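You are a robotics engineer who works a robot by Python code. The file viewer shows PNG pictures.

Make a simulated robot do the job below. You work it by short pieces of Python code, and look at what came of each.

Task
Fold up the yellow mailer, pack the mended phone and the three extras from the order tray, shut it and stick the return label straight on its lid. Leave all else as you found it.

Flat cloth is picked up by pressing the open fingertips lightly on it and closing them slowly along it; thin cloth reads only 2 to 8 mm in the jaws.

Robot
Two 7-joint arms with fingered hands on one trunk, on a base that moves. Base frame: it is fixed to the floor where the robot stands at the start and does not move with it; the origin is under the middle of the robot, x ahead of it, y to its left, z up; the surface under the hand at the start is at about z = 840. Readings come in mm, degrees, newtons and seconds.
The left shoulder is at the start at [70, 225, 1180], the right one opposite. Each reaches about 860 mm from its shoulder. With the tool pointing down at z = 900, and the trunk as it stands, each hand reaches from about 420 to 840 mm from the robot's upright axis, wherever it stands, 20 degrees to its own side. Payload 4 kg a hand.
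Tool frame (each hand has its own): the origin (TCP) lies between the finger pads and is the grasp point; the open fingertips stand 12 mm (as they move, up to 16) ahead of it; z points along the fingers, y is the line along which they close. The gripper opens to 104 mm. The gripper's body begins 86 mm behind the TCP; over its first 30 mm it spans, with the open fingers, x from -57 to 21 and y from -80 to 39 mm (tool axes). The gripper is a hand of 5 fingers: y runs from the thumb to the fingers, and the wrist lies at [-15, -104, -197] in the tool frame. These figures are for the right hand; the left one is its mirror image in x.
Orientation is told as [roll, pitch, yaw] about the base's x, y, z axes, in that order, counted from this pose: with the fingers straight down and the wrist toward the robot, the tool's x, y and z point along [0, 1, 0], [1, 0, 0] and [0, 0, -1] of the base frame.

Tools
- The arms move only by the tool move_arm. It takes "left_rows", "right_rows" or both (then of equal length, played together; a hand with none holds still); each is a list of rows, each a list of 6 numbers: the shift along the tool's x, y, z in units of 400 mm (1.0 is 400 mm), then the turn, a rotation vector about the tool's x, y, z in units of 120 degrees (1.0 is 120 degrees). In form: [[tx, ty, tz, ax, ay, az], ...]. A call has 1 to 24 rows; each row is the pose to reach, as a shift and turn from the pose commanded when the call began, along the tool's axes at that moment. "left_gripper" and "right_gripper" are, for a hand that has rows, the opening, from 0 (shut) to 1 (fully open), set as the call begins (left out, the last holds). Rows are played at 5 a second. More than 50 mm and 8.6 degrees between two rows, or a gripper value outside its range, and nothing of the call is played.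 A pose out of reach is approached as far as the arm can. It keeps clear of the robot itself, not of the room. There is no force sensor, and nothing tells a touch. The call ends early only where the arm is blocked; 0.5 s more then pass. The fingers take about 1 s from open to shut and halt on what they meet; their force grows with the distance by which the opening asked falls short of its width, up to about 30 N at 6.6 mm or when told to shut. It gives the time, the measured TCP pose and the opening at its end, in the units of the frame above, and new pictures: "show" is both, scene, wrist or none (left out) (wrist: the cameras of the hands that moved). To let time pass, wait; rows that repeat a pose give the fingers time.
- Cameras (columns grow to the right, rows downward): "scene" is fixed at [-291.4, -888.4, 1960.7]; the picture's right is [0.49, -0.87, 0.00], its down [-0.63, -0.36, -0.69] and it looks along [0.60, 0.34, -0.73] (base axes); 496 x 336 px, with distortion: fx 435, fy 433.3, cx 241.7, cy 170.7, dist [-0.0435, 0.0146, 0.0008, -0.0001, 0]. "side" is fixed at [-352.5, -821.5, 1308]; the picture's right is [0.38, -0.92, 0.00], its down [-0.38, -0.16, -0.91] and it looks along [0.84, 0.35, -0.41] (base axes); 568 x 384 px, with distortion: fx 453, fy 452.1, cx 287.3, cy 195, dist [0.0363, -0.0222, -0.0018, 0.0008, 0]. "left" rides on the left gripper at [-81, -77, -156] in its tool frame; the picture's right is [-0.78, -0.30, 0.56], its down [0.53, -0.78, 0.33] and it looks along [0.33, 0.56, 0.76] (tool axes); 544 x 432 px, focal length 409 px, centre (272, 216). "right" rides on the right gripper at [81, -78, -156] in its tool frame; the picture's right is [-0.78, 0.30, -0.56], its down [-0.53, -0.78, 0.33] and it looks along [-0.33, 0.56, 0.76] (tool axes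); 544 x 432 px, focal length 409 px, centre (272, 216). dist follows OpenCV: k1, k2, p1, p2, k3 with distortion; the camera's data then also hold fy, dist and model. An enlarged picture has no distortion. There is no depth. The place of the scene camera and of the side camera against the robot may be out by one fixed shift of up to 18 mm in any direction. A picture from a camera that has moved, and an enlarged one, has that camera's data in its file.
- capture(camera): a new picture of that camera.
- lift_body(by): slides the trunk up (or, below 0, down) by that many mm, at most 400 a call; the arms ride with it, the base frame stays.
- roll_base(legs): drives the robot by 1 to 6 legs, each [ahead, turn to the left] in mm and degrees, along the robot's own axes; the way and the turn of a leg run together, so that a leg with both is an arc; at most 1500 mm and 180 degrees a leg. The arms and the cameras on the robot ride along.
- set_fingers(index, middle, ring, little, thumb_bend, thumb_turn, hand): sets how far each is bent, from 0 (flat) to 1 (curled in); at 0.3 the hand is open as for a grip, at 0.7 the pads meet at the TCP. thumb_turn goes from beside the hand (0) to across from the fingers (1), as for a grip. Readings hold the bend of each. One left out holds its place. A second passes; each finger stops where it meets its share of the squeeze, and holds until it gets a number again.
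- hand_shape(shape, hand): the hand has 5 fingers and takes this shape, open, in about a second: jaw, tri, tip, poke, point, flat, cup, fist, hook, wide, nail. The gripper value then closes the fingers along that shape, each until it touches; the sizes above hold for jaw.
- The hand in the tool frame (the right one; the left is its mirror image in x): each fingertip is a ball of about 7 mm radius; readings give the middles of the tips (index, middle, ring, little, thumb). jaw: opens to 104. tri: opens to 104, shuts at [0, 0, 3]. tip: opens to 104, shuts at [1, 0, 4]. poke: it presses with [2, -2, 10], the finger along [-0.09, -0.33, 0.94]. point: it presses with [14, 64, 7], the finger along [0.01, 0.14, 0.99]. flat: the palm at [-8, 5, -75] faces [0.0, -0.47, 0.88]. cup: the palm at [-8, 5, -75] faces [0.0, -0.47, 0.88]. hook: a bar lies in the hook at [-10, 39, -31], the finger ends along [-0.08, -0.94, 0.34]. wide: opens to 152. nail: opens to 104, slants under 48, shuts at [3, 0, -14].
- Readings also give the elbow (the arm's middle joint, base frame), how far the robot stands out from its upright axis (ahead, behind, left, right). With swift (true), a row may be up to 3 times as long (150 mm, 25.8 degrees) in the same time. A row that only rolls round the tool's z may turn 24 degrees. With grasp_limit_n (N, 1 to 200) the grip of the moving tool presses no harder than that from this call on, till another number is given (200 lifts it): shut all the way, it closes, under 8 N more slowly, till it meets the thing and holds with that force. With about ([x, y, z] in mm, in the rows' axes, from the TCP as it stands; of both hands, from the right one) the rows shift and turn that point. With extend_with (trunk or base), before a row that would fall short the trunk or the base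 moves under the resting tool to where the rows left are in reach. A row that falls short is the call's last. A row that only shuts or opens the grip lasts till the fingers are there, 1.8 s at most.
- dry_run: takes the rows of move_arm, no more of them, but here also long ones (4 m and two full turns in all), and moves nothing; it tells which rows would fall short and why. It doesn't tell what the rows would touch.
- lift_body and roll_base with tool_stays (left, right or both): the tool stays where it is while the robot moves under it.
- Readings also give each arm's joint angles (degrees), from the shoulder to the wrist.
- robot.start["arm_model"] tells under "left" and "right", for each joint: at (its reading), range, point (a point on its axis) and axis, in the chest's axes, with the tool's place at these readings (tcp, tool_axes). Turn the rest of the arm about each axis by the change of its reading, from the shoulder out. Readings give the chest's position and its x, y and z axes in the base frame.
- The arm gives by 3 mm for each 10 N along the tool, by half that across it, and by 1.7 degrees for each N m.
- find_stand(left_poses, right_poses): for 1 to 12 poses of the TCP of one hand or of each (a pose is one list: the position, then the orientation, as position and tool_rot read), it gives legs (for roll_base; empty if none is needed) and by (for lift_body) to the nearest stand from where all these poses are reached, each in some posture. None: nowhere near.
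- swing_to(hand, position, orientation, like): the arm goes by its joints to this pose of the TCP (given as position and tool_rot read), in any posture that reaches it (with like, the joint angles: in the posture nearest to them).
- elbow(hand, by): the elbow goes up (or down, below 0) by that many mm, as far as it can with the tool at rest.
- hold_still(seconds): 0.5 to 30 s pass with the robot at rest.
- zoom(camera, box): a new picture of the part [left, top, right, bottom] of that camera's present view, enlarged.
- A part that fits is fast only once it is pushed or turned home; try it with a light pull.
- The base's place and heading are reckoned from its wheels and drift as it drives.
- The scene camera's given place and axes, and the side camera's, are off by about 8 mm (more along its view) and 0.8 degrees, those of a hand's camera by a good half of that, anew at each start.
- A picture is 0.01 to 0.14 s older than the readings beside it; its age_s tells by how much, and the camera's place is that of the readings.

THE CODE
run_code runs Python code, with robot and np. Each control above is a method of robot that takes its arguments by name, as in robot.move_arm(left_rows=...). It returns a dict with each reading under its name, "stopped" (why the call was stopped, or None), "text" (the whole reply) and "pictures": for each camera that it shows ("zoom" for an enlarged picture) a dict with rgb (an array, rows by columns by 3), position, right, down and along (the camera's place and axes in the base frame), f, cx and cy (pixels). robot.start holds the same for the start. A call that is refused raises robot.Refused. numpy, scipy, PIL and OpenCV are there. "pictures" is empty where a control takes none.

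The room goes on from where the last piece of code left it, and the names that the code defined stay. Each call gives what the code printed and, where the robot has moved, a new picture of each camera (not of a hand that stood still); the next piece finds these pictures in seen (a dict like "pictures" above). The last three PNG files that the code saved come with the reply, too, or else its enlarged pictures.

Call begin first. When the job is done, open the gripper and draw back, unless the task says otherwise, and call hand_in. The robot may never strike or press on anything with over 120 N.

Request:
begin()

```text
The code runs in /workdir/runs/start0.
clock: 0.0
left_position: [605.9, -67.8, 1136.6]
left_tool_rot: [0.0, 0.0, -0.1]
left_gripper_width: 103.5
left_shape: jaw
left_bend: [0.3, 0.3, 0.3, 0.3, 0.3, 0.97]
left_fingertips: [[-5.2, 58.0, 2.7], [11.5, 58.7, 4.2], [28.8, 60.3, 0.5], [43.8, 57.4, -19.8], [-0.2, -58.9, 2.5]]
left_joint angles: [74.5, -15.4, -32.3, 73.9, 9.2, -112.9, 38.1]
left_elbow: [380.7, 127.6, 1112.0]
right_position: [406.1, -487.6, 1104.5]
right_tool_rot: [0.1, 0.1, 0.0]
right_gripper_width: 103.7
right_shape: jaw
right_bend: [0.3, 0.3, 0.3, 0.3, 0.3, 0.97]
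right_fingertips: [[6.2, 58.3, 3.2], [-10.8, 59.1, 3.2], [-27.7, 58.6, 0.0], [-42.1, 56.6, -19.1], [0.1, -59.3, 2.1]]
right_joint angles: [39.9, 117.3, -34.5, 114.0, 107.0, -52.6, 8.9]
right_elbow: [-7.6, -524.1, 1300.3]
trunk travel left (down, up): [-675.0, 265.0]
robot x, y, heading: [-0.9, -2.8, -0.0]
stands out: [683.0, 270.0, 308.0, 591.0]
chest position: [0.3, -1.8, 1179.7]
chest axes: [[1.0, 0.0, -0.0002], [0.0, 1.0, 0.0002], [0.0002, -0.0002, 1.0]]
at 0 s; pictures: scene, right, left, side
```

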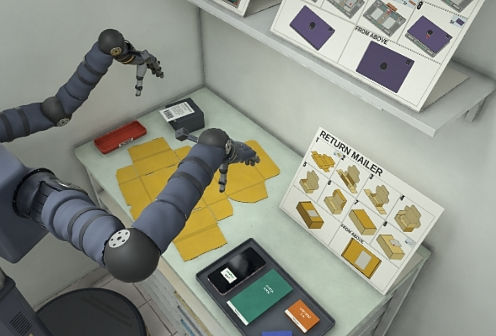

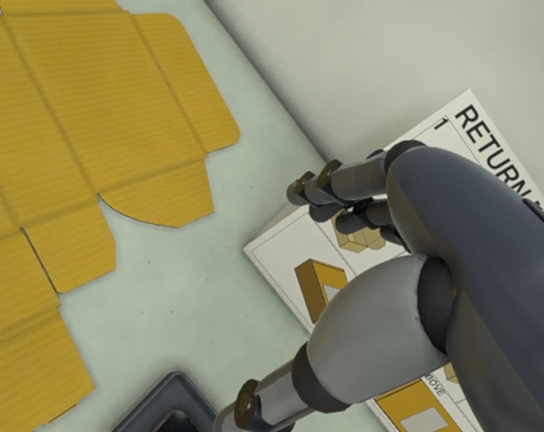

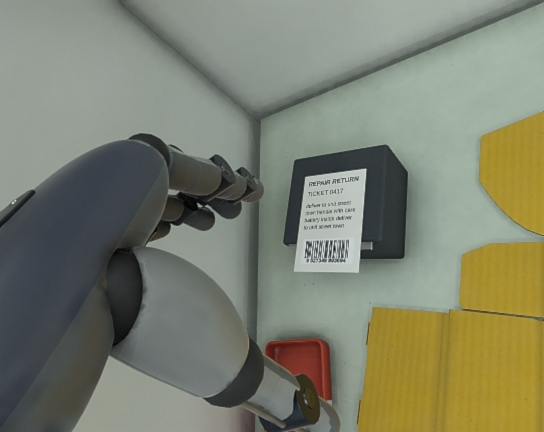

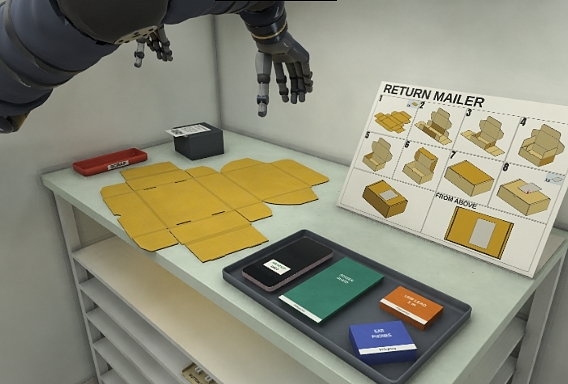

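```python
from PIL import Image
import os
print(os.getcwd())
print(robot.start.keys())
print(robot.start['arm_model'])
def sv(p,name,scale=1):
    im=Image.fromarray(np.asarray(p['rgb']).astype(np.uint8))
    if scale!=1: im=im.resize((int(im.width*scale),int(im.height*scale)),Image.LANCZOS)
    im.save(name)
z1=robot.zoom(camera='side',box=[335,70,568,280])
z2=robot.zoom(camera='side',box=[70,110,340,290])
z3=robot.zoom(camera='side',box=[210,220,480,384])
for i,z in enumerate([z1,z2,z3]):
    p=z['pictures']['zoom']; print(p['rgb'].shape,{k:v for k,v in p.items() if k!='rgb'})
    sv(p,f'z{i}.png')
```

```text
/workdir/runs/start0
dict_keys(['stopped', 'text', 'clock', 'left_position', 'left_tool_rot', 'left_gripper_width', 'left_shape', 'left_bend', 'left_fingertips', 'left_joint angles', 'left_elbow', 'right_position', 'right_tool_rot', 'right_gripper_width', 'right_shape', 'right_bend', 'right_fingertips', 'right_joint angles', 'right_elbow', 'trunk travel left (down, up)', 'robot x, y, heading', 'stands out', 'chest position', 'chest axes', 'pictures', 'arm_model'])
{'left': {'at': [74.46, -15.39, -32.28, 73.85, 9.15, -112.94, 38.12], 'range': [[-66.0, 170.0], [-23.0, 147.0], [-147.0, 147.0], [2.0, 144.0], [-164.0, 164.0], [-115.0, 115.0], [-172.0, 172.0]], 'point': [[69.8, 155.3, 0.0], [69.8, 225.3, 0.0], [161.8, 199.0, -25.5], [378.2, 127.4, -68.1], [429.7, 68.8, -3.7], [502.3, -51.0, 153.8], [535.4, -51.0, 109.9]], 'axis': [[0.0, -1.0, 0.0002], [0.2678, 0.0002, 0.9635], [-0.9289, 0.2655, 0.2581], [-0.3592, -0.8153, -0.4542], [-0.3447, 0.5682, -0.7472], [-0.4926, -0.7871, -0.3713], [-0.6016, -0.0003, 0.7988]], 'slides': [False, False, False, False, False, False, False], 'tcp': [606.8, -65.9, -43.4], 'tool_axes': [[-0.0006, 1.0, -0.0001], [1.0, 0.0006, -0.0002],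 [-0.0002, -0.0001, -1.0]]}, 'right': {'at': [39.91, 117.34, -34.52, 113.96, 107.01, -52.59, 8.88], 'range': [[-66.0, 170.0], [-23.0, 147.0], [-147.0, 147.0], [2.0, 144.0], [-164.0, 164.0], [-115.0, 115.0], [-172.0, 172.0]], 'point': [[69.8, -154.7, 0.1], [69.8, -224.7, 0.1], [40.6, -312.6, 35.0], [-8.3, -523.0, 119.3], [92.5, -529.2, 125.6], [301.7, -503.3, 123.0], [334.8, -503.3, 79.0]], 'axis': [[0.0, -1.0, 0.0002], [-0.7669, -0.0002, -0.6417], [-0.2947, -0.8882, 0.3524], [-0.0351, 0.3786, 0.9249], [0.9923, 0.1229, -0.0127], [0.1235, -0.988, 0.0928], [0.6019, 0.0002, -0.7985]], 'slides': [False, False, False, False, False, False, False], 'tcp': [406.1, -488.2, -74.3], 'tool_axes': [[-0.0003, 1.0, 0.0001], [1.0, 0.0003, 0.0002], [0.0002, 0.0001, -1.0]]}}
(383, 568, 3) {'position': array([-352.5, -821.5, 1308. ]), 'right': array([ 0.3816, -0.9243,  0.    ]), 'down': array([-0.3834, -0.1583, -0.9099]), 'along': array([ 0.841 ,  0.3472, -0.4148]), 'f': 826.6, 'cx': 43.6, 'cy': 227.4, 'age_s': 0.082}
(383, 568, 3) {'position': array([-352.5, -821.5, 1308. ]), 'right': array([ 0.3816, -0.9243,  0.    ]), 'down': array([-0.3834, -0.1583, -0.9099]), 'along': array([ 0.841 ,  0.3472, -0.4148]), 'f': 957.4, 'cx': 456.5, 'cy': 180.6, 'age_s': 0.082}
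(383, 568, 3) {'position': array([-352.5, -821.5, 1308. ]), 'right': array([ 0.3816, -0.9243,  0.    ]), 'down': array([-0.3834, -0.1583, -0.9099]), 'along': array([ 0.841 ,  0.3472, -0.4148]), 'f': 957.6, 'cx': 163.2, 'cy': -26.7, 'age_s': 0.082}
at 0 s; pictures: z0.png, z1.png, z2.png
```

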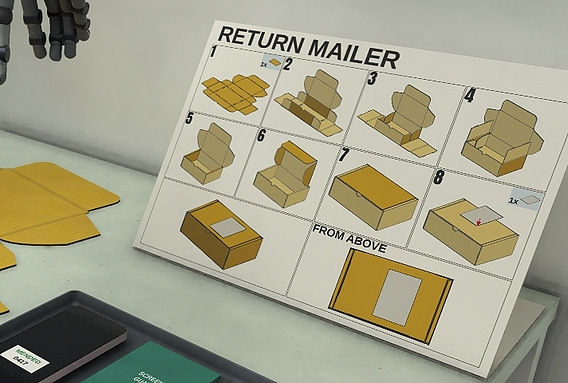

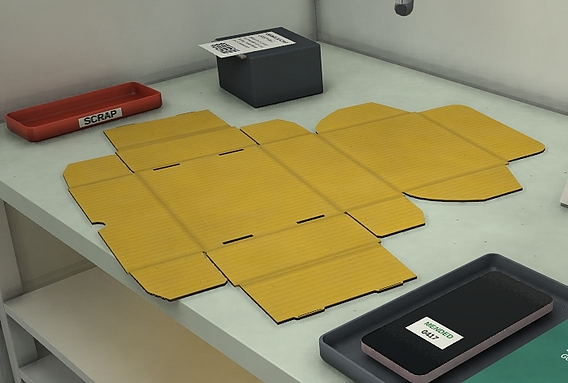

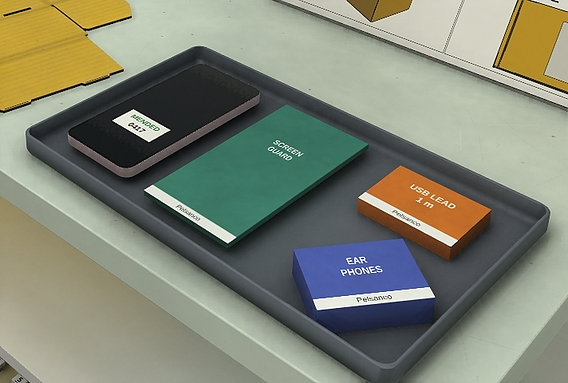

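```python
ims=[]
for b in [[370,90,465,155],[455,95,568,175],[355,125,450,190],[440,145,560,225],[350,170,445,235],[425,190,535,275]]:
    p=robot.zoom(camera='side',box=b)['pictures']['zoom']
    ims.append(p['rgb'])
    print(p['rgb'].shape)
def cat(ims,name,ncol=2):
    h=max(i.shape[0] for i in ims); w=max(i.shape[1] for i in ims)
    nr=(len(ims)+ncol-1)//ncol
    out=np.zeros((h*nr,w*ncol,3),np.uint8)
    for k,i in enumerate(ims):
        out[(k//ncol)*h:(k//ncol)*h+i.shape[0],(k%ncol)*w:(k%ncol)*w+i.shape[1]]=i
    Image.fromarray(out).save(name)
cat(ims[:2],'a.png');cat(ims[2:4],'b.png');cat(ims[4:],'c.png')
```

```text
(383, 568, 3)
(383, 568, 3)
(383, 568, 3)
(383, 568, 3)
(383, 568, 3)
(383, 568, 3)
at 0 s; pictures: a.png, b.png, c.png
```

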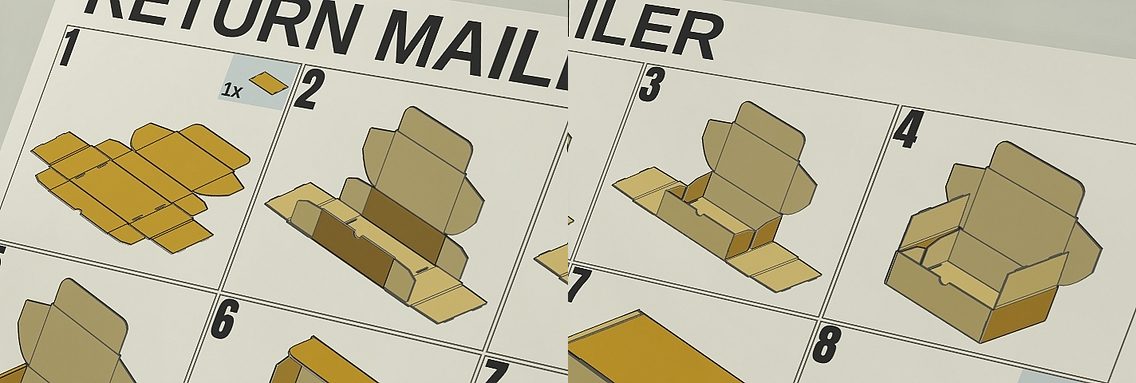

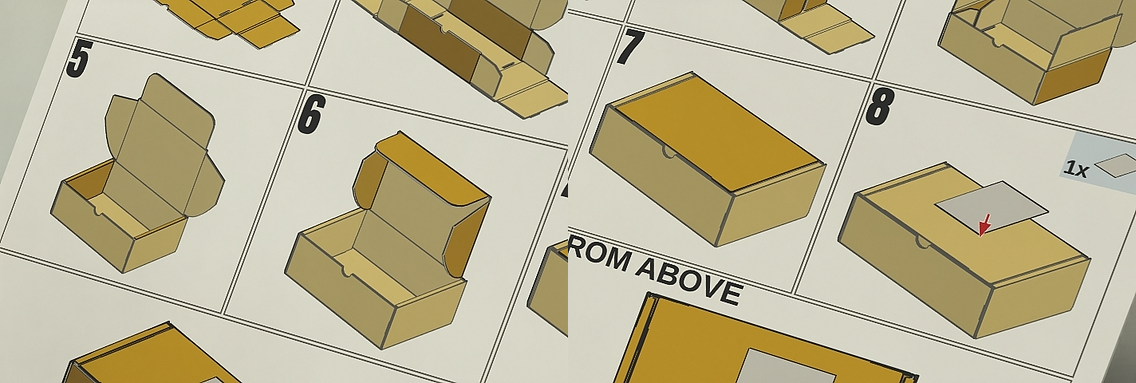

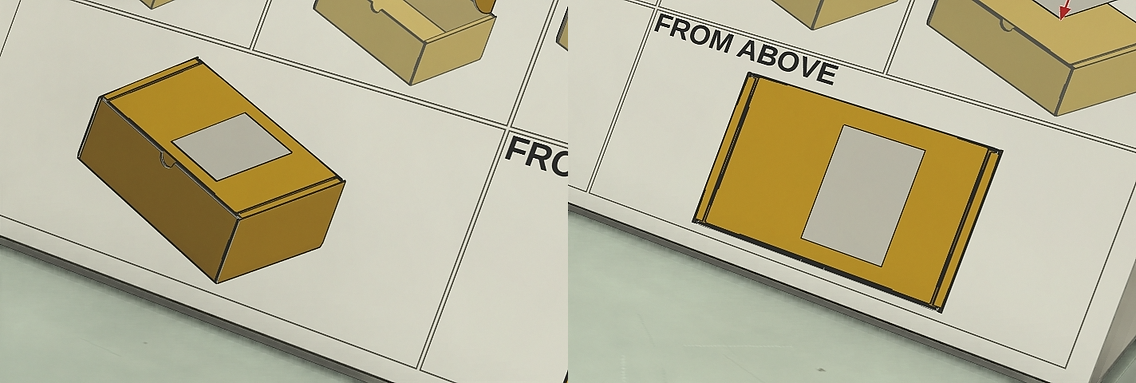

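```python
import cv2, time
from scipy.spatial.transform import Rotation as Rot
from PIL import ImageDraw
R0=np.array([[0,1,0],[1,0,0],[0,0,-1.]]).T
def rpy2R(r): return Rot.from_euler('xyz',r,degrees=True).as_matrix()@R0
def R2rpy(R): return Rot.from_matrix(R@R0.T).as_euler('xyz',degrees=True)
print({k:{kk:vv for kk,vv in v.items() if kk!='rgb'} for k,v in robot.start['pictures'].items()})
def proj(p,P):
    P=np.asarray(P,float); d=P-p['position']
    x=d@p['right']; y=d@p['down']; z=d@p['along']
    x=x/z;y=y/z
    if 'dist' in p and p['dist'] is not None:
        k1,k2,p1,p2,k3=p['dist']; r2=x*x+y*y
        rad=1+k1*r2+k2*r2**2+k3*r2**3
        x,y=x*rad+2*p1*x*y+p2*(r2+2*x*x), y*rad+p1*(r2+2*y*y)+2*p2*x*y
    return np.stack([p['f']*x+p['cx'],p.get('fy',p['f'])*y+p['cy']],-1)
def ray(p,uv):
    u,v=uv
    x=(u-p['cx'])/p['f']; y=(v-p['cy'])/p.get('fy',p['f'])
    if 'dist' in p and p['dist'] is not None:
        q=cv2.undistortPoints(np.array([[[x,y]]],float),np.eye(3),np.array(p['dist'],float))[0,0]; x,y=q
    d=p['along']+x*p['right']+y*p['down']
    return np.array(p['position'],float),d/np.linalg.norm(d)
def onz(p,uv,z):
    o,d=ray(p,uv); return o+d*(z-o[2])/d[2]
def tri(obs):
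    A=np.zeros((3,3));b=np.zeros(3)
    for p,uv in obs:
        o,d=ray(p,uv); M=np.eye(3)-np.outer(d,d); A+=M;b+=M@o
    X=np.linalg.solve(A,b)
    return X,[np.round(proj(p,X)-np.array(uv),1) for p,uv in obs]
def ortho(p,z,xr,yr,s=1.5,grid=50,name=None):
    # picture: up = +x, left = +y
    xs=np.arange(xr[1],xr[0],-1/s); ys=np.arange(yr[1],yr[0],-1/s)
    X,Y=np.meshgrid(xs,ys,indexing='ij')
    uv=proj(p,np.stack([X,Y,np.full_like(X,z)],-1)).astype(np.float32)
    im=cv2.remap(np.asarray(p['rgb']).astype(np.uint8),uv[...,0]-0.5,uv[...,1]-0.5,cv2.INTER_CUBIC)
    if grid:
        im=im.copy(); ov=im.copy()
        for x in range(int(np.ceil(xr[0]/grid))*grid,int(xr[1]),grid):
            r=int(round((xr[1]-x)*s)); cv2.line(ov,(0,r),(im.shape[1],r),(0,0,255),1); cv2.putText(im,str(x),(2,r-2),0,0.4,(255,0,0),1); cv2.putText(ov,str(x),(2,r-2),0,0.4,(255,0,0),1)
        for y in range(int(np.ceil(yr[0]/grid))*grid,int(yr[1]),grid):
            c=int(round((yr[1]-y)*s)); cv2.line(ov,(c,0),(c,im.shape[0]),(0,0,255),1); cv2.putText(im,str(y),(c+2,12),0,0.4,(255,0,0),1); cv2.putText(ov,str(y),(c+2,12),0,0.4,(255,0,0),1)
        im=cv2.addWeighted(im,0.7,ov,0.3,0)
    if name: Image.fromarray(im).save(name)
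    return im
S=robot.start['pictures']
ortho(S['scene'],840,(200,900),(-900,300),0.9,100,'a.png')
ortho(S['side'],840,(200,900),(-900,300),0.9,100,'b.png')
cat([ortho(S['left'],840,(200,900),(-500,300),0.8,100),ortho(S['right'],840,(200,900),(-500,300),0.8,100)],'c.png')
```

```text
{'scene': {'position': array([-291.4, -888.4, 1960.7]), 'right': array([ 0.4909, -0.8712,  0.    ]), 'down': array([-0.6329, -0.3566, -0.6873]), 'along': array([ 0.5987,  0.3374, -0.7264]), 'f': 435.0, 'cx': 241.7, 'cy': 170.7, 'fy': 433.3, 'dist': array([-0.0435,  0.0146,  0.0008, -0.0001,  0.    ]), 'model': 'radial', 'age_s': 0.07}, 'right': {'position': array([ 328.1, -409.1, 1263.1]), 'right': array([ 0.2971, -0.7756,  0.5568]), 'down': array([-0.7755, -0.5363, -0.3333]), 'along': array([ 0.5572, -0.3328, -0.7608]), 'f': 409.1, 'cx': 272.0, 'cy': 216.0, 'age_s': 0.04}, 'left': {'position': array([ 528.6, -147.8, 1291.6]), 'right': array([-0.296 , -0.7761, -0.5569]), 'down': array([-0.7776,  0.5343, -0.3315]), 'along': array([ 0.5548,  0.3349, -0.7616]), 'f': 409.1, 'cx': 272.0, 'cy': 216.0, 'age_s': 0.044}, 'side': {'position': array([-352.5, -821.5, 1308. ]), 'right': array([ 0.3816, -0.9243,  0.    ]), 'down': array([-0.3834, -0.1583, -0.9099]), 'along': array([ 0.841 ,  0.3472, -0.4148]), 'f': 453.0, 'cx': 287.3, 'cy': 195.0, 'fy': 452.1, 'dist': array([ 0.0363, -0.0222, -0.0018,  0.0008,  0.    ]), 'model': 'radial', 'age_s': 0.082}}
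at 0 s; pictures: a.png, b.png, c.png
```

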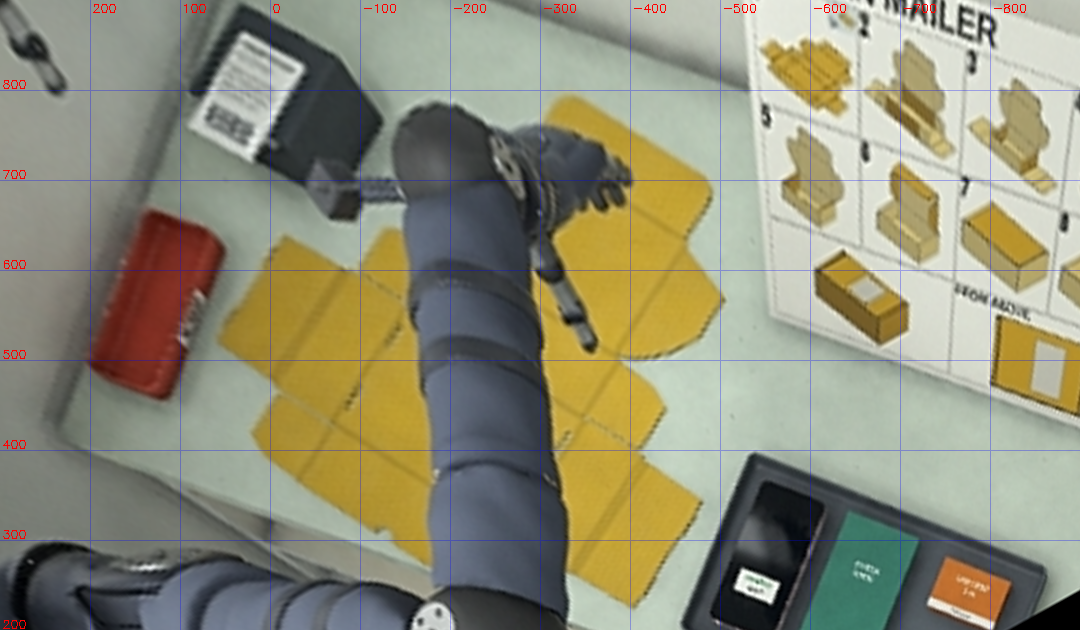

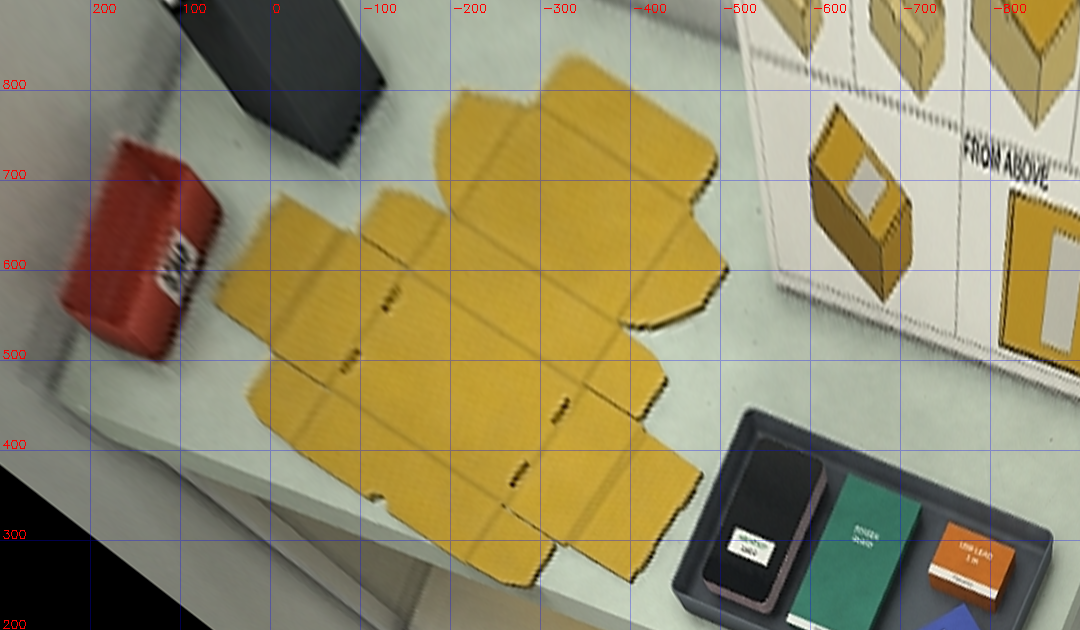

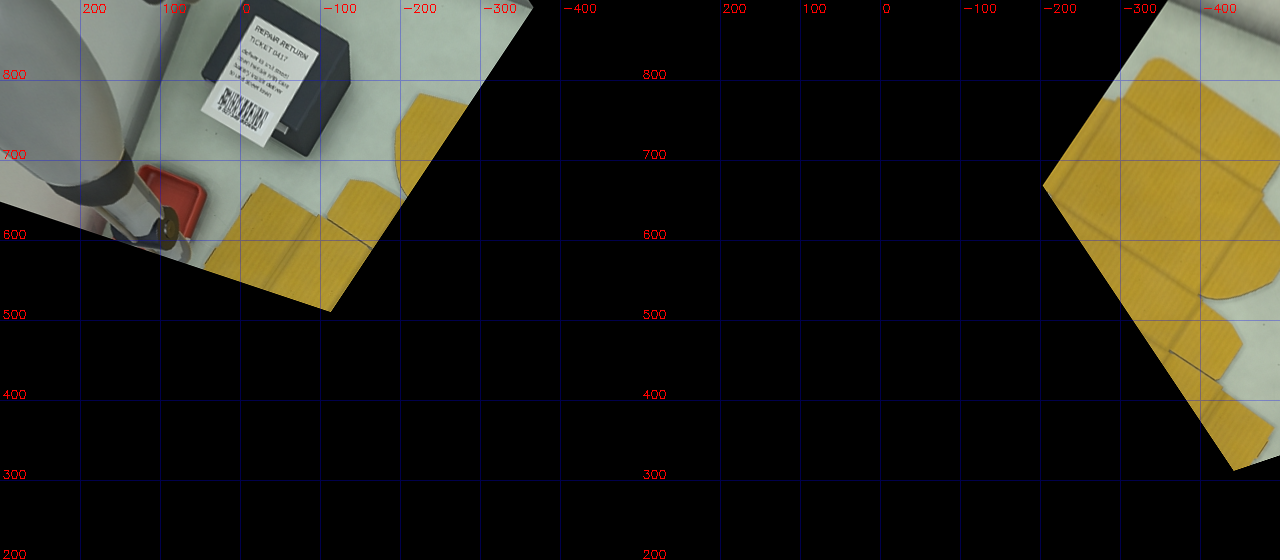

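```python
ims=[]
for b in [[90,175,190,245],[150,200,280,280],[215,150,335,225],[100,140,220,215]]:
    p=robot.zoom(camera='side',box=b)['pictures']['zoom']
    ims.append(p['rgb'])
cat(ims,'a.png')
sv(S['scene'],'b.png',2)
ims=[]
for cam,b in [('left',[270,130,420,290]),('side',[155,115,235,165])]:
    p=robot.zoom(camera=cam,box=b)['pictures']['zoom']
    ims.append(p['rgb'])
cat(ims,'c.png')
```

```text
at 0 s; pictures: a.png, b.png, c.png
```

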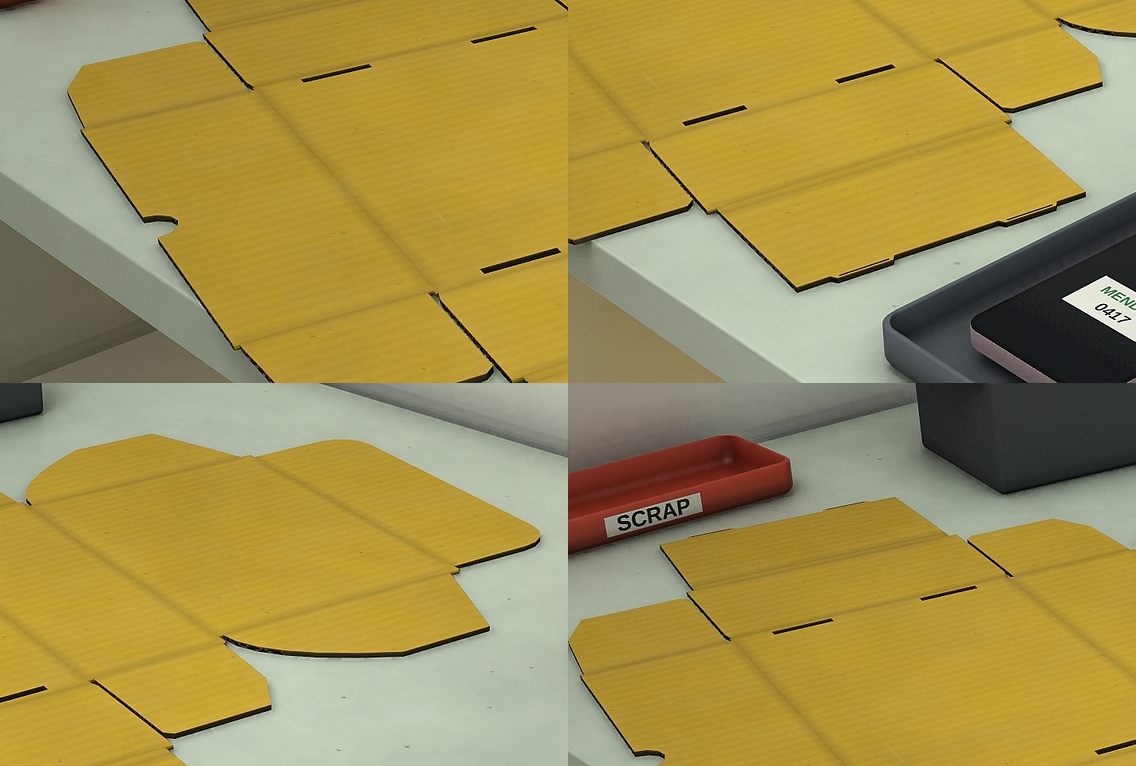

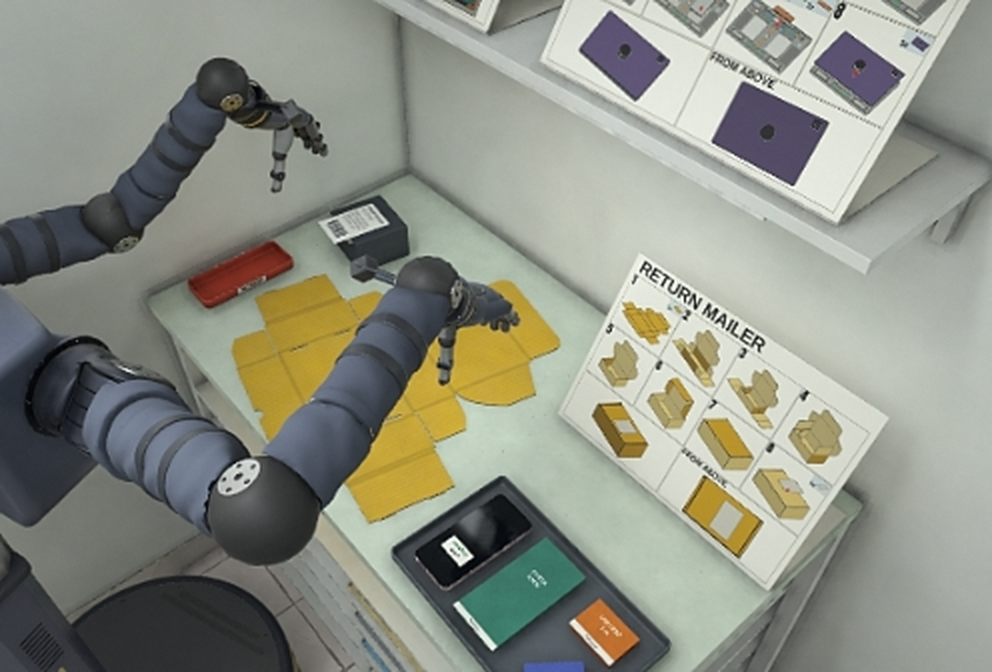

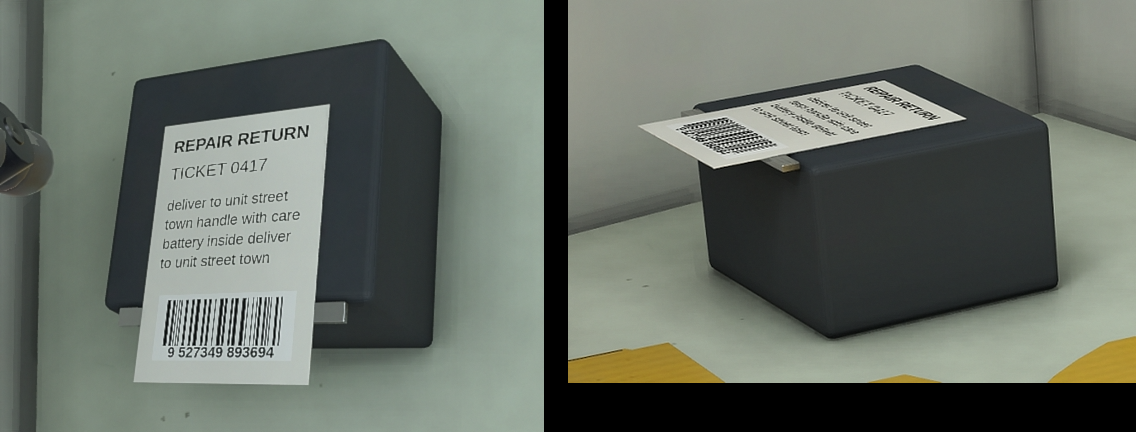

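```python
from scipy.spatial.transform import Slerp
ST={'r':robot.start}
CMD={}
def meas(h,r=None):
    r=r or ST['r']
    return np.array(r[h+'_position'],float), rpy2R(r[h+'_tool_rot'])
def sync(h=None):
    for k in ([h] if h else ['left','right']): CMD[k]=meas(k)
sync()
def upd(r):
    ST['r']=r
    if r.get('stopped'): print('STOPPED:',r['stopped'])
    return r
def row_of(c,t):
    p0,Rc=c; p,R=t
    return list(Rc.T@(np.asarray(p,float)-p0)/400)+list(Rot.from_matrix(Rc.T@R).as_rotvec(degrees=True)/120)
def interp(a,b,n):
    rv=Rot.from_matrix(a[1].T@b[1]).as_rotvec()
    return [(a[0]+(np.asarray(b[0],float)-a[0])*k/n, a[1]@Rot.from_rotvec(rv*k/n).as_matrix()) for k in range(1,n+1)]
def dist(a,b):
    return np.linalg.norm(np.asarray(a[0])-np.asarray(b[0])), np.degrees(Rot.from_matrix(a[1].T@b[1]).magnitude())
def nsteps(a,b,step,ang):
    d,t=dist(a,b); return max(1,int(np.ceil(max(d/step,t/ang)-1e-9)))
def play(paths,grip=None,**kw):
    # paths: dict hand -> list of poses (dense enough)
    n=max(len(v) for v in paths.values())
    paths={h:list(v)+[v[-1]]*(n-len(v)) for h,v in paths.items()}
    for i in range(0,n,24):
        a={}
        for h,v in paths.items():
            a[h+'_rows']=[row_of(CMD[h],t) for t in v[i:i+24]]
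            if grip and h in grip and i==0: a[h+'_gripper']=grip[h]
        r=upd(robot.move_arm(**a,**kw))
        bad=False
        for h,v in paths.items():
            t=v[min(i+24,n)-1]; CMD[h]=(np.asarray(t[0],float),t[1])
            d,an=dist(CMD[h],meas(h))
            if r.get('stopped') or d>12 or an>6:
                print(h,'off by',round(d,1),round(an,1)); bad=True
        if bad:
            print(r['text'][:600])
            if r.get('stopped'):
                for h in paths: sync(h)
            return False
    return True
def path(h,wps,step=30,ang=7):
    out=[];a=CMD[h]
    for w in wps:
        w=(np.asarray(w[0],float),w[1])
        out+=interp(a,w,nsteps(a,w,step,ang)); a=w
    return out
def go(h,p,R=None,step=30,ang=7,grip=None,fix=False,**kw):
    if R is None: R=CMD[h][1]
    ok=play({h:path(h,[(p,R)],step,ang)},grip={h:grip} if grip is not None else None,**kw)
    if ok and fix:
        d,an=dist(CMD[h],meas(h))
        if d>0.9 or an>0.4:
            sync(h); ok=play({h:path(h,[(p,R)],step,ang)})
    return ok
def dry(h,poses):
    r=robot.dry_run(**{h+'_rows':[row_of(CMD[h],(np.asarray(p,float),R)) for p,R in poses]})
    return r['text']
def stat():
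    r=ST['r']
    for h in ['left','right']:
        print(h,r[h+'_position'],r[h+'_tool_rot'],'w',r[h+'_gripper_width'],'j',r[h+'_joint angles'],'elb',r[h+'_elbow'], 'err',np.round(np.array(r[h+'_position'])-CMD[h][0],1))
    print('base',r['robot x, y, heading'],'chest',r['chest position'],'t',r['clock'])
def cap(c): return robot.capture(camera=c)['pictures'][c]
def zm(c,b): return robot.zoom(camera=c,box=[int(round(x)) for x in b])['pictures']['zoom']
print(dry('left',[([450,-150,1100],rpy2R([0,0,-33]))]))
print(dry('right',[([400,-300,1100],rpy2R([0,0,-33]))]))
print(robot.find_stand(left_poses=[[450,-150,850,0,0,-33]],right_poses=[[340,-250,850,0,0,-33]])['text'])
# shelf and table edges
for n,uv in [('tabFL',(73,147)),('tabBL',(205,87)),('tabBR',(430,251))]: print(n,onz(S['scene'],uv,840))
for n,uv in [('tabFL',(42,177)),('tabBL',(222,128))]: print(n,onz(S['side'],uv,840))
for z in [1200,1250,1300,1350]: print(z,onz(S['scene'],(434,128),z),onz(S['scene'],(200,0),z),onz(S['scene'],(494,82),z))
```

```text
every row is in reach
left fingertips at the last pose, as now bent (base frame): [[497.0, -185.0, 1097.0], [507.0, -172.0, 1096.0], [517.0, -158.0, 1100.0], [522.0, -144.0, 1119.0], [402.0, -117.0, 1098.0]]
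every row is in reach
right fingertips at the last pose, as now bent (base frame): [[452.0, -327.0, 1098.0], [444.0, -342.0, 1097.0], [434.0, -357.0, 1101.0], [425.0, -368.0, 1120.0], [351.0, -269.0, 1099.0]]
legs: []
by: 100.0
tabFL [428.11598729 246.34921186 840.        ]
tabBL [992.54918238  18.46413177 840.        ]
tabBR [  619.65637631 -1032.25607899   840.        ]
tabFL [450.48822457 227.36946478 840.        ]
tabBL [1054.77485692   19.48328087  840.        ]
1200 [ 726.76256938 -906.45564436 1200.        ] [1054.8496563    56.16385604 1200.        ] [ 1038.25713138 -1020.7562853   1200.        ]
1250 [ 659.83982918 -905.2688661  1250.        ] [ 966.36210166   -5.9213192  1250.        ] [  950.86018571 -1012.05664777  1250.        ]
1300 [ 592.91708898 -904.08208785 1300.        ] [ 877.87454702  -68.00649443 1300.        ] [  863.46324004 -1003.35701025  1300.        ]
1350 [ 525.99434878 -902.89530959 1350.        ] [ 789.38699238 -130.09166967 1350.        ] [ 776.06629438 -994.65737272 1350.        ]
at 0 s; pictures: scene, side
```

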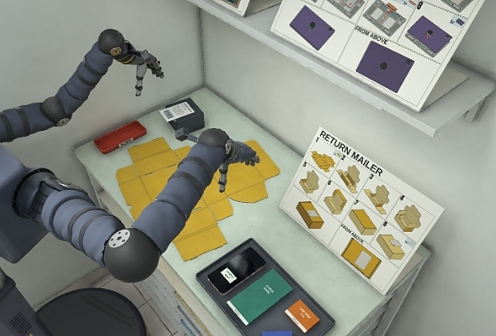

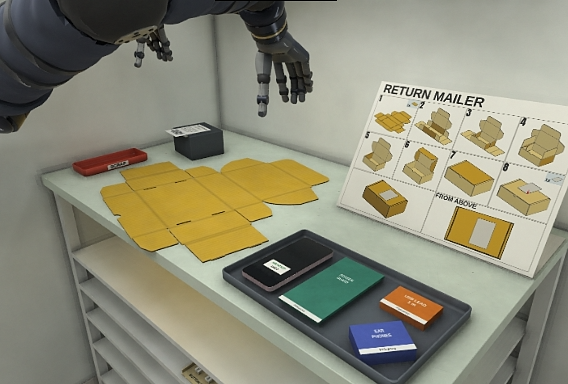

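```python
r=upd(robot.roll_base(legs=[[-230,0],[0,-44],[175,0],[0,22]]))
sync(); stat()
```

```text
left [434.2, -413.0, 1135.6] [-0.1, 0.1, -22.3] w 103.9 j [74.5, -15.4, -32.2, 73.9, 9.1, -113.0, 38.1] elb [295.8, -148.3, 1114.5] err [0. 0. 0.]
right [87.5, -727.9, 1103.7] [0.0, 0.0, -22.5] w 103.7 j [40.0, 117.3, -34.6, 113.9, 107.0, -52.6, 8.8] elb [-309.7, -600.0, 1298.2] err [0. 0. 0.]
base [-105.3, -120.5, -22.4] chest [-101.7, -120.8, 1181.9] t 6.4
at 6 s; pictures: scene, right, left, side
```

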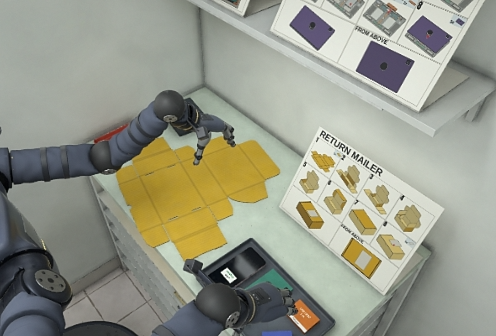

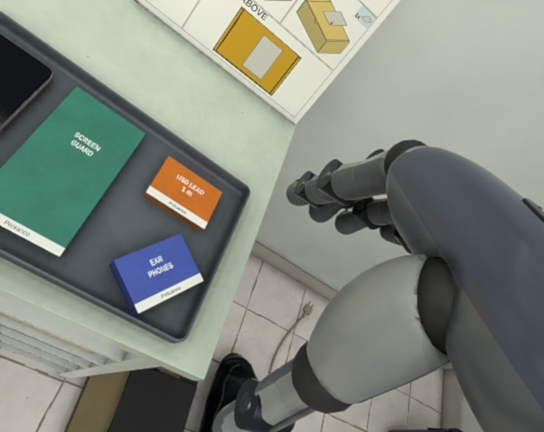

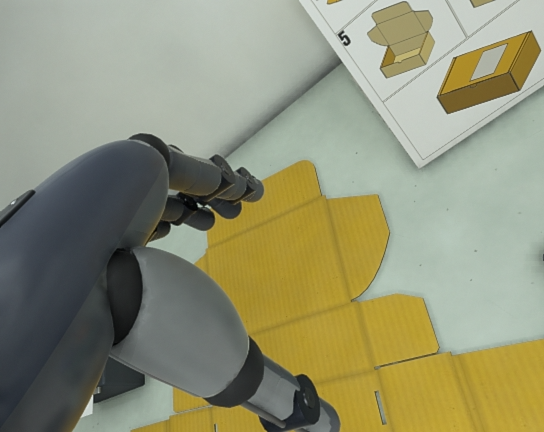

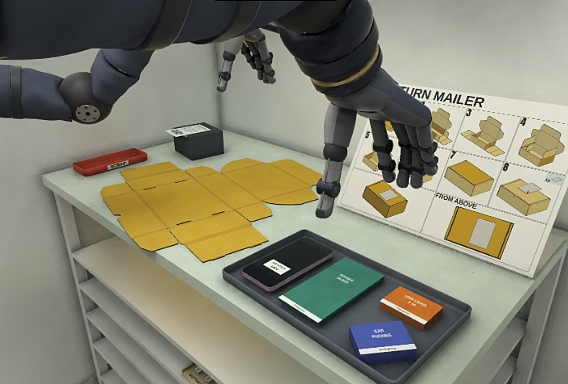

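```python
BOX={'o':np.array([465.,-205.,840.]),'yaw':-33.}
def Rz(a): return Rot.from_euler('z',a,degrees=True).as_matrix()
def W(u,v=None,w=None):
    q=np.array([u,v,w],float) if v is not None else np.asarray(u,float)
    return BOX['o']+q@Rz(BOX['yaw']).T
def B(P): return (np.asarray(P,float)-BOX['o'])@Rz(BOX['yaw'])
def BR(roll=0,pitch=0,yaw=0): return Rz(BOX['yaw'])@rpy2R([roll,pitch,yaw])
PICS={}
PICS['r0']=seen['right'];PICS['l0']=seen['left']
go('left',W(-20,150,290),BR(),fix=True)
go('right',W(-20,-250,290),BR(),fix=True)
stat()
```

```text
left [529.6, -68.1, 1129.0] [-0.2, -0.1, -32.9] w 103.9 j [72.6, 51.7, -37.8, 102.0, 66.8, -96.8, 25.4] elb [335.1, 214.9, 1134.8] err [-0.3  0.2 -1. ]
right [311.4, -402.9, 1129.6] [0.1, 0.0, -32.5] w 103.7 j [-47.6, 146.6, 69.9, 116.8, 85.9, -78.7, 91.4] elb [14.9, -592.0, 1369.1] err [-0.7  0.9 -0.4]
base [-105.3, -120.5, -22.4] chest [-102.0, -121.7, 1180.3] t 14.6
at 15 s; pictures: scene, right, left, side
```

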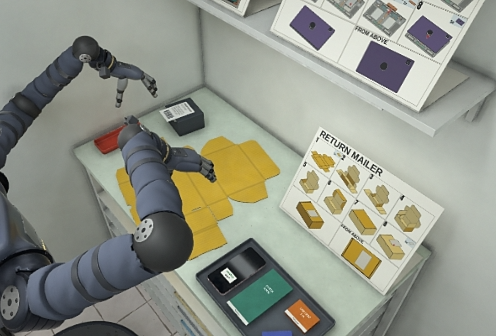

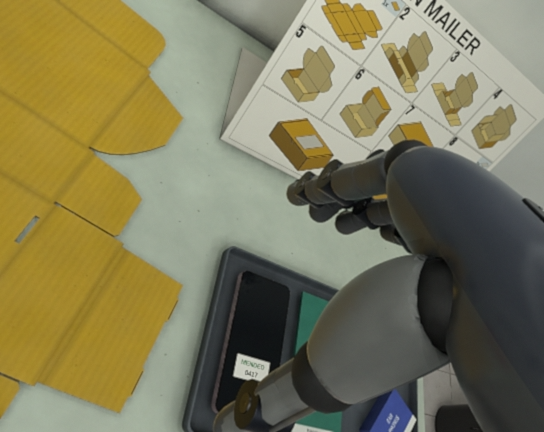

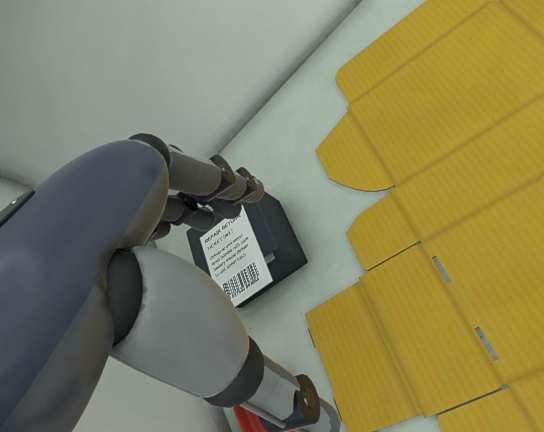

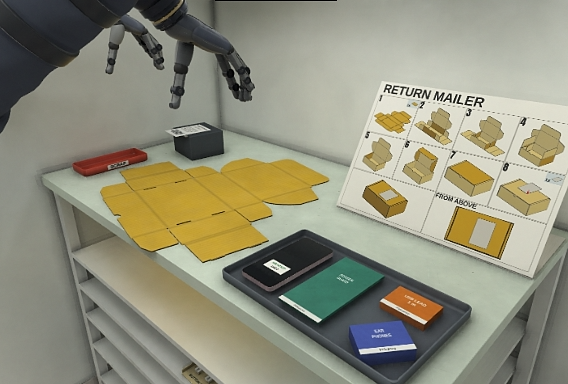

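```python
PICS['r1']=seen['right'];PICS['l1']=seen['left']
def orthoB(p,w,ur,vr,s=1.5,grid=50,name=None):
    us=ur[1]-np.arange(int((ur[1]-ur[0])*s))/s; vs=vr[1]-np.arange(int((vr[1]-vr[0])*s))/s
    U,V=np.meshgrid(us,vs,indexing='ij')
    Pw=W(np.stack([U,V,np.full_like(U,w)],-1))
    uv=proj(p,Pw).astype(np.float32)
    uv[((Pw-p['position'])@p['along'])<=0]=-100
    im=cv2.remap(np.asarray(p['rgb']).astype(np.uint8),uv[...,0]-0.5,uv[...,1]-0.5,cv2.INTER_CUBIC)
    if grid:
        ov=im.copy(); tx=[]
        for x in range(int(np.ceil(ur[0]/grid))*grid,int(ur[1]),grid):
            r=int(round((ur[1]-x)*s)); cv2.line(ov,(0,r),(im.shape[1],r),(0,0,255),1); tx.append((str(x),(2,r-2)))
        for y in range(int(np.ceil(vr[0]/grid))*grid,int(vr[1]),grid):
            c=int(round((vr[1]-y)*s)); cv2.line(ov,(c,0),(c,im.shape[0]),(0,0,255),1); tx.append((str(y),(c+2,12)))
        im=cv2.addWeighted(im,0.75,ov,0.25,0)
        for t,q in tx: cv2.putText(im,t,q,0,0.4,(255,0,0),1)
    if name: Image.fromarray(im).save(name)
    return im
def wall(P): return 389-(np.asarray(P)[...,0]*0.355+np.asarray(P)[...,1]*0.935)
a=orthoB(PICS['l1'],3,(-200,420),(-320,320),1.6,50,'a.png')
b=orthoB(PICS['r1'],3,(-200,420),(-320,320),1.6,50,'b.png')
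c=orthoB(PICS['l0'],3,(-200,420),(-320,320),1.6,50,'c.png')
```

```text
at 15 s; pictures: a.png, b.png, c.png
```

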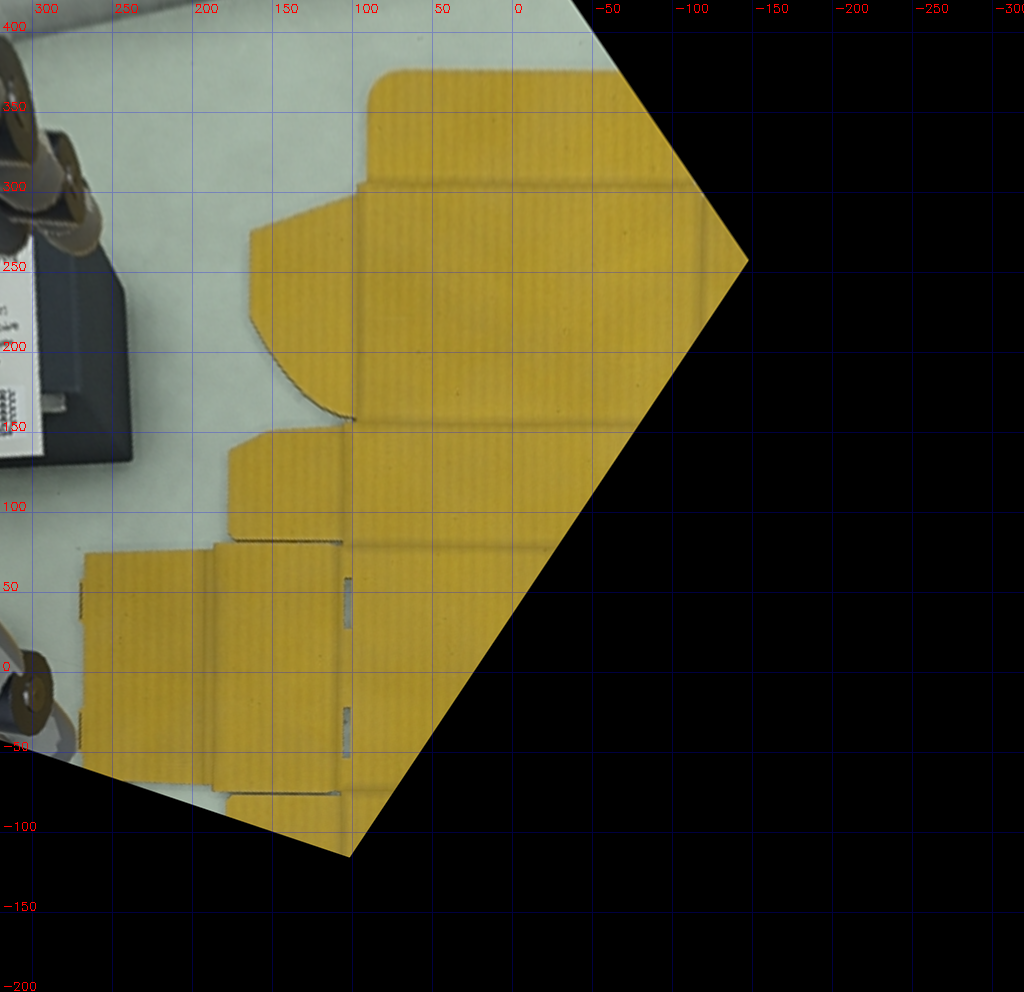

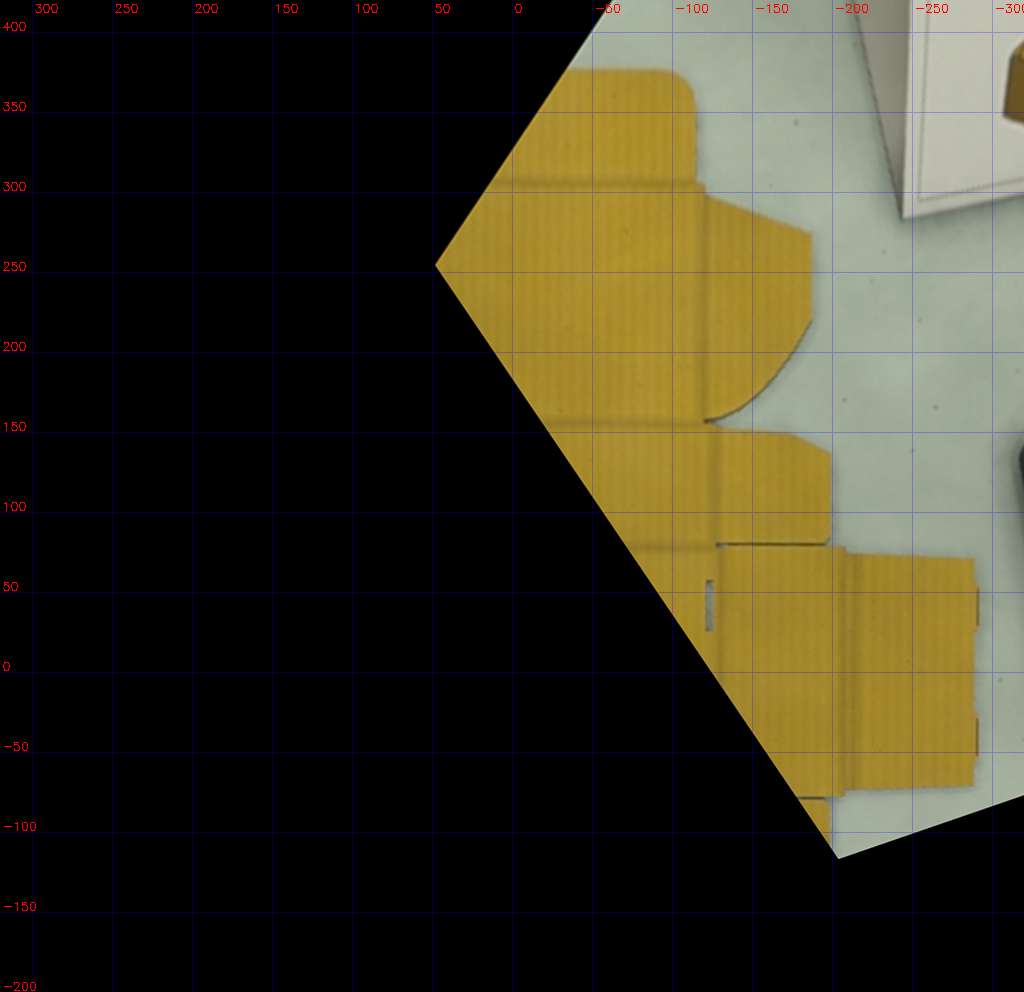

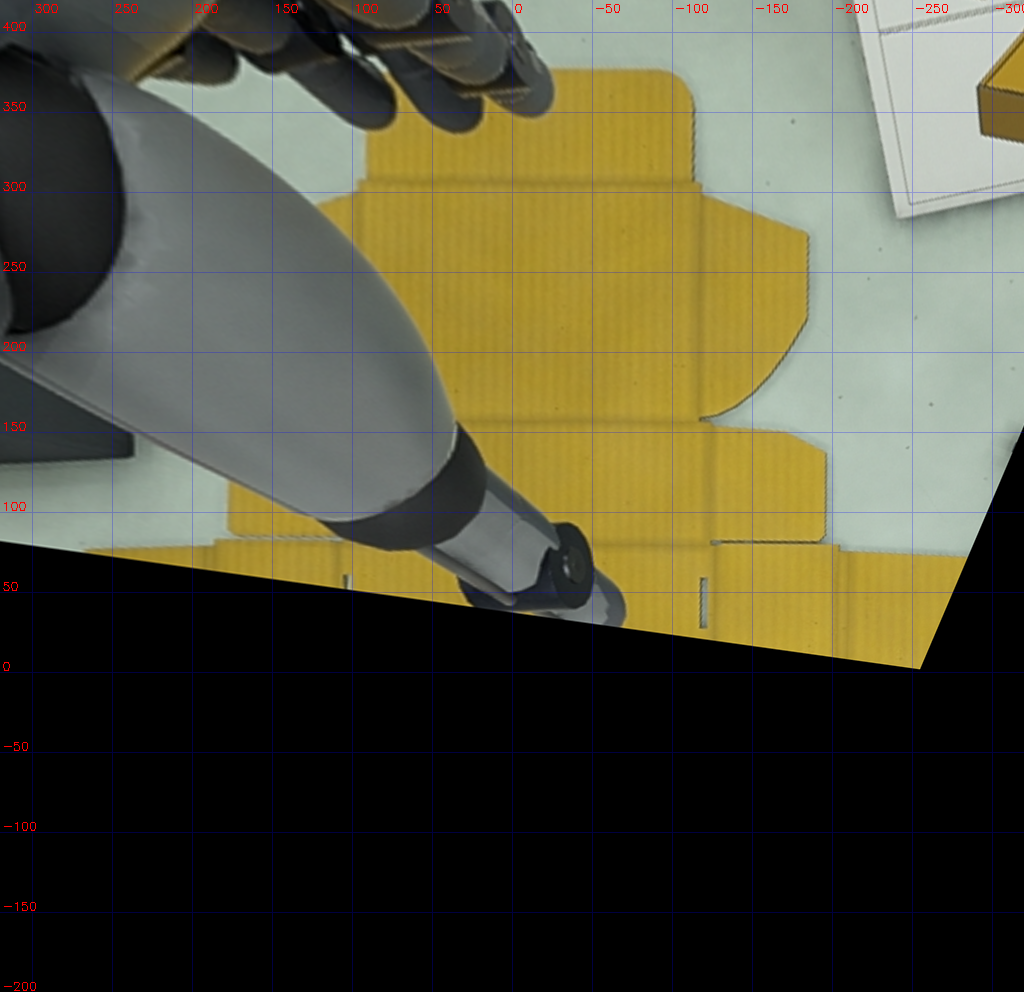

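```python
BOX['o']=W(2.5,-10.5,0); BOX['yaw']=-33.2
r=upd(robot.elbow(hand='left',by=-80)); print(r['left_elbow'],wall(r['left_elbow']))
r=upd(robot.elbow(hand='right',by=-200)); print(r['right_elbow'])
r=upd(robot.lift_body(by=120,tool_stays='both'))
sync(); stat(); print(wall(r['left_elbow']))
```

```text
[349.6, 128.6, 1061.0] 144.651
[44.2, -618.4, 1291.3]
left [530.4, -67.7, 1129.1] [-0.2, 0.0, -32.9] w 103.9 j [41.0, 34.6, -9.8, 107.9, 42.3, -101.4, 11.4] elb [298.4, 156.8, 1104.4] err [0. 0. 0.]
right [313.0, -402.1, 1129.3] [0.1, -0.1, -32.6] w 103.7 j [-66.5, 145.8, 69.5, 122.9, 65.2, -79.5, 102.6] elb [54.7, -609.8, 1404.5] err [0. 0. 0.]
base [-105.3, -120.5, -22.4] chest [-102.5, -120.5, 1299.9] t 19.3
136.45999999999998
at 19 s; pictures: scene, side
```

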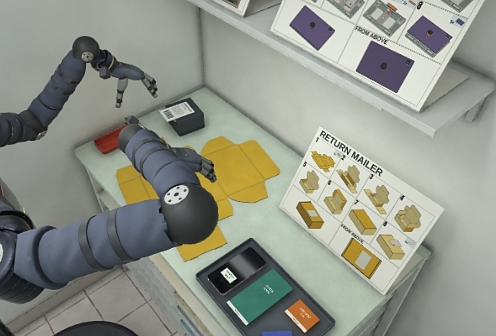

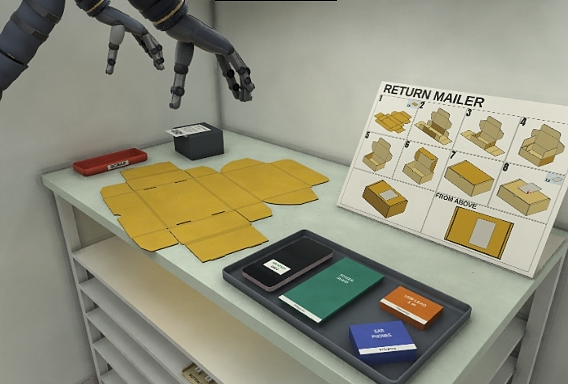

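```python
from scipy.optimize import least_squares
AM=robot.start['arm_model']
def fk(h,q,chest=None,axes=None):
    m=AM[h]; R=np.eye(3); t=np.zeros(3); pts=[]
    for i in range(7):
        a=np.array(m['axis'][i]); a=a/np.linalg.norm(a); p=np.array(m['point'][i])
        pts.append(R@p+t)
        Ri=Rot.from_rotvec(a*np.radians(q[i]-m['at'][i])).as_matrix()
        t=R@(p-Ri@p)+t; R=R@Ri
    tcp=R@np.array(m['tcp'])+t; Rt=R@np.array(m['tool_axes']).T
    C=np.array(ST['r']['chest position'] if chest is None else chest); A=np.array(ST['r']['chest axes'] if axes is None else axes).T
    return C+A@tcp, A@Rt, [C+A@p for p in pts]
def ik(h,p,R,like,wl=0.02,**kw):
    lo,hi=np.array(AM[h]['range']).T
    def f(q):
        a,b,_=fk(h,q,**kw)
        return np.r_[a-p,3*Rot.from_matrix(b@R.T).as_rotvec(degrees=True),wl*(q-np.array(like))]
    s=least_squares(f,np.clip(like,lo+3,hi-3),bounds=(lo+2,hi-2))
    return s.x,np.linalg.norm(s.fun[:6])
for h in ['left','right']:
    a,b,pts=fk(h,ST['r'][h+'_joint angles']); print(a,R2rpy(b),pts[3],pts[5])
like=[30,35,-10,100,40,-80,10]
for pos in [(-20,-240,290),(-20,-200,150),(-150,-80,10)]:
    q,e=ik('right',W(*pos),BR(),like); print(q.round(),e,fk('right',q)[2][3])
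```

```text
[ 531.05525883  -68.18481406 1129.30211555] [-2.04516734e-01 -8.82579352e-03 -3.30376598e+01] [ 297.91228337  157.81542752 1106.31214255] [ 451.92182474    1.92931009 1326.41055987]
[ 313.64349756 -403.07608835 1129.56460461] [  0.12516728  -0.15550904 -32.62425958] [  54.70993523 -611.98347657 1406.70818749] [ 216.92750965 -359.49201158 1326.52932801]
[  68.   31.  -60.  123.   42. -113.   79.] 0.043245737751726965 [  70.83329706 -602.85921346 1200.01254064]
[  26.    8.  -39.  114.   -6. -106.   47.] 0.01480576626611429 [  11.55616348 -443.94507263 1011.72672682]
[ 10.  -5. -58.  97. -28. -92.  65.] 0.02178186971988912 [ -44.24571901 -339.58990462  979.4221052 ]
at 19 s; pictures: none, as the robot has not moved
```

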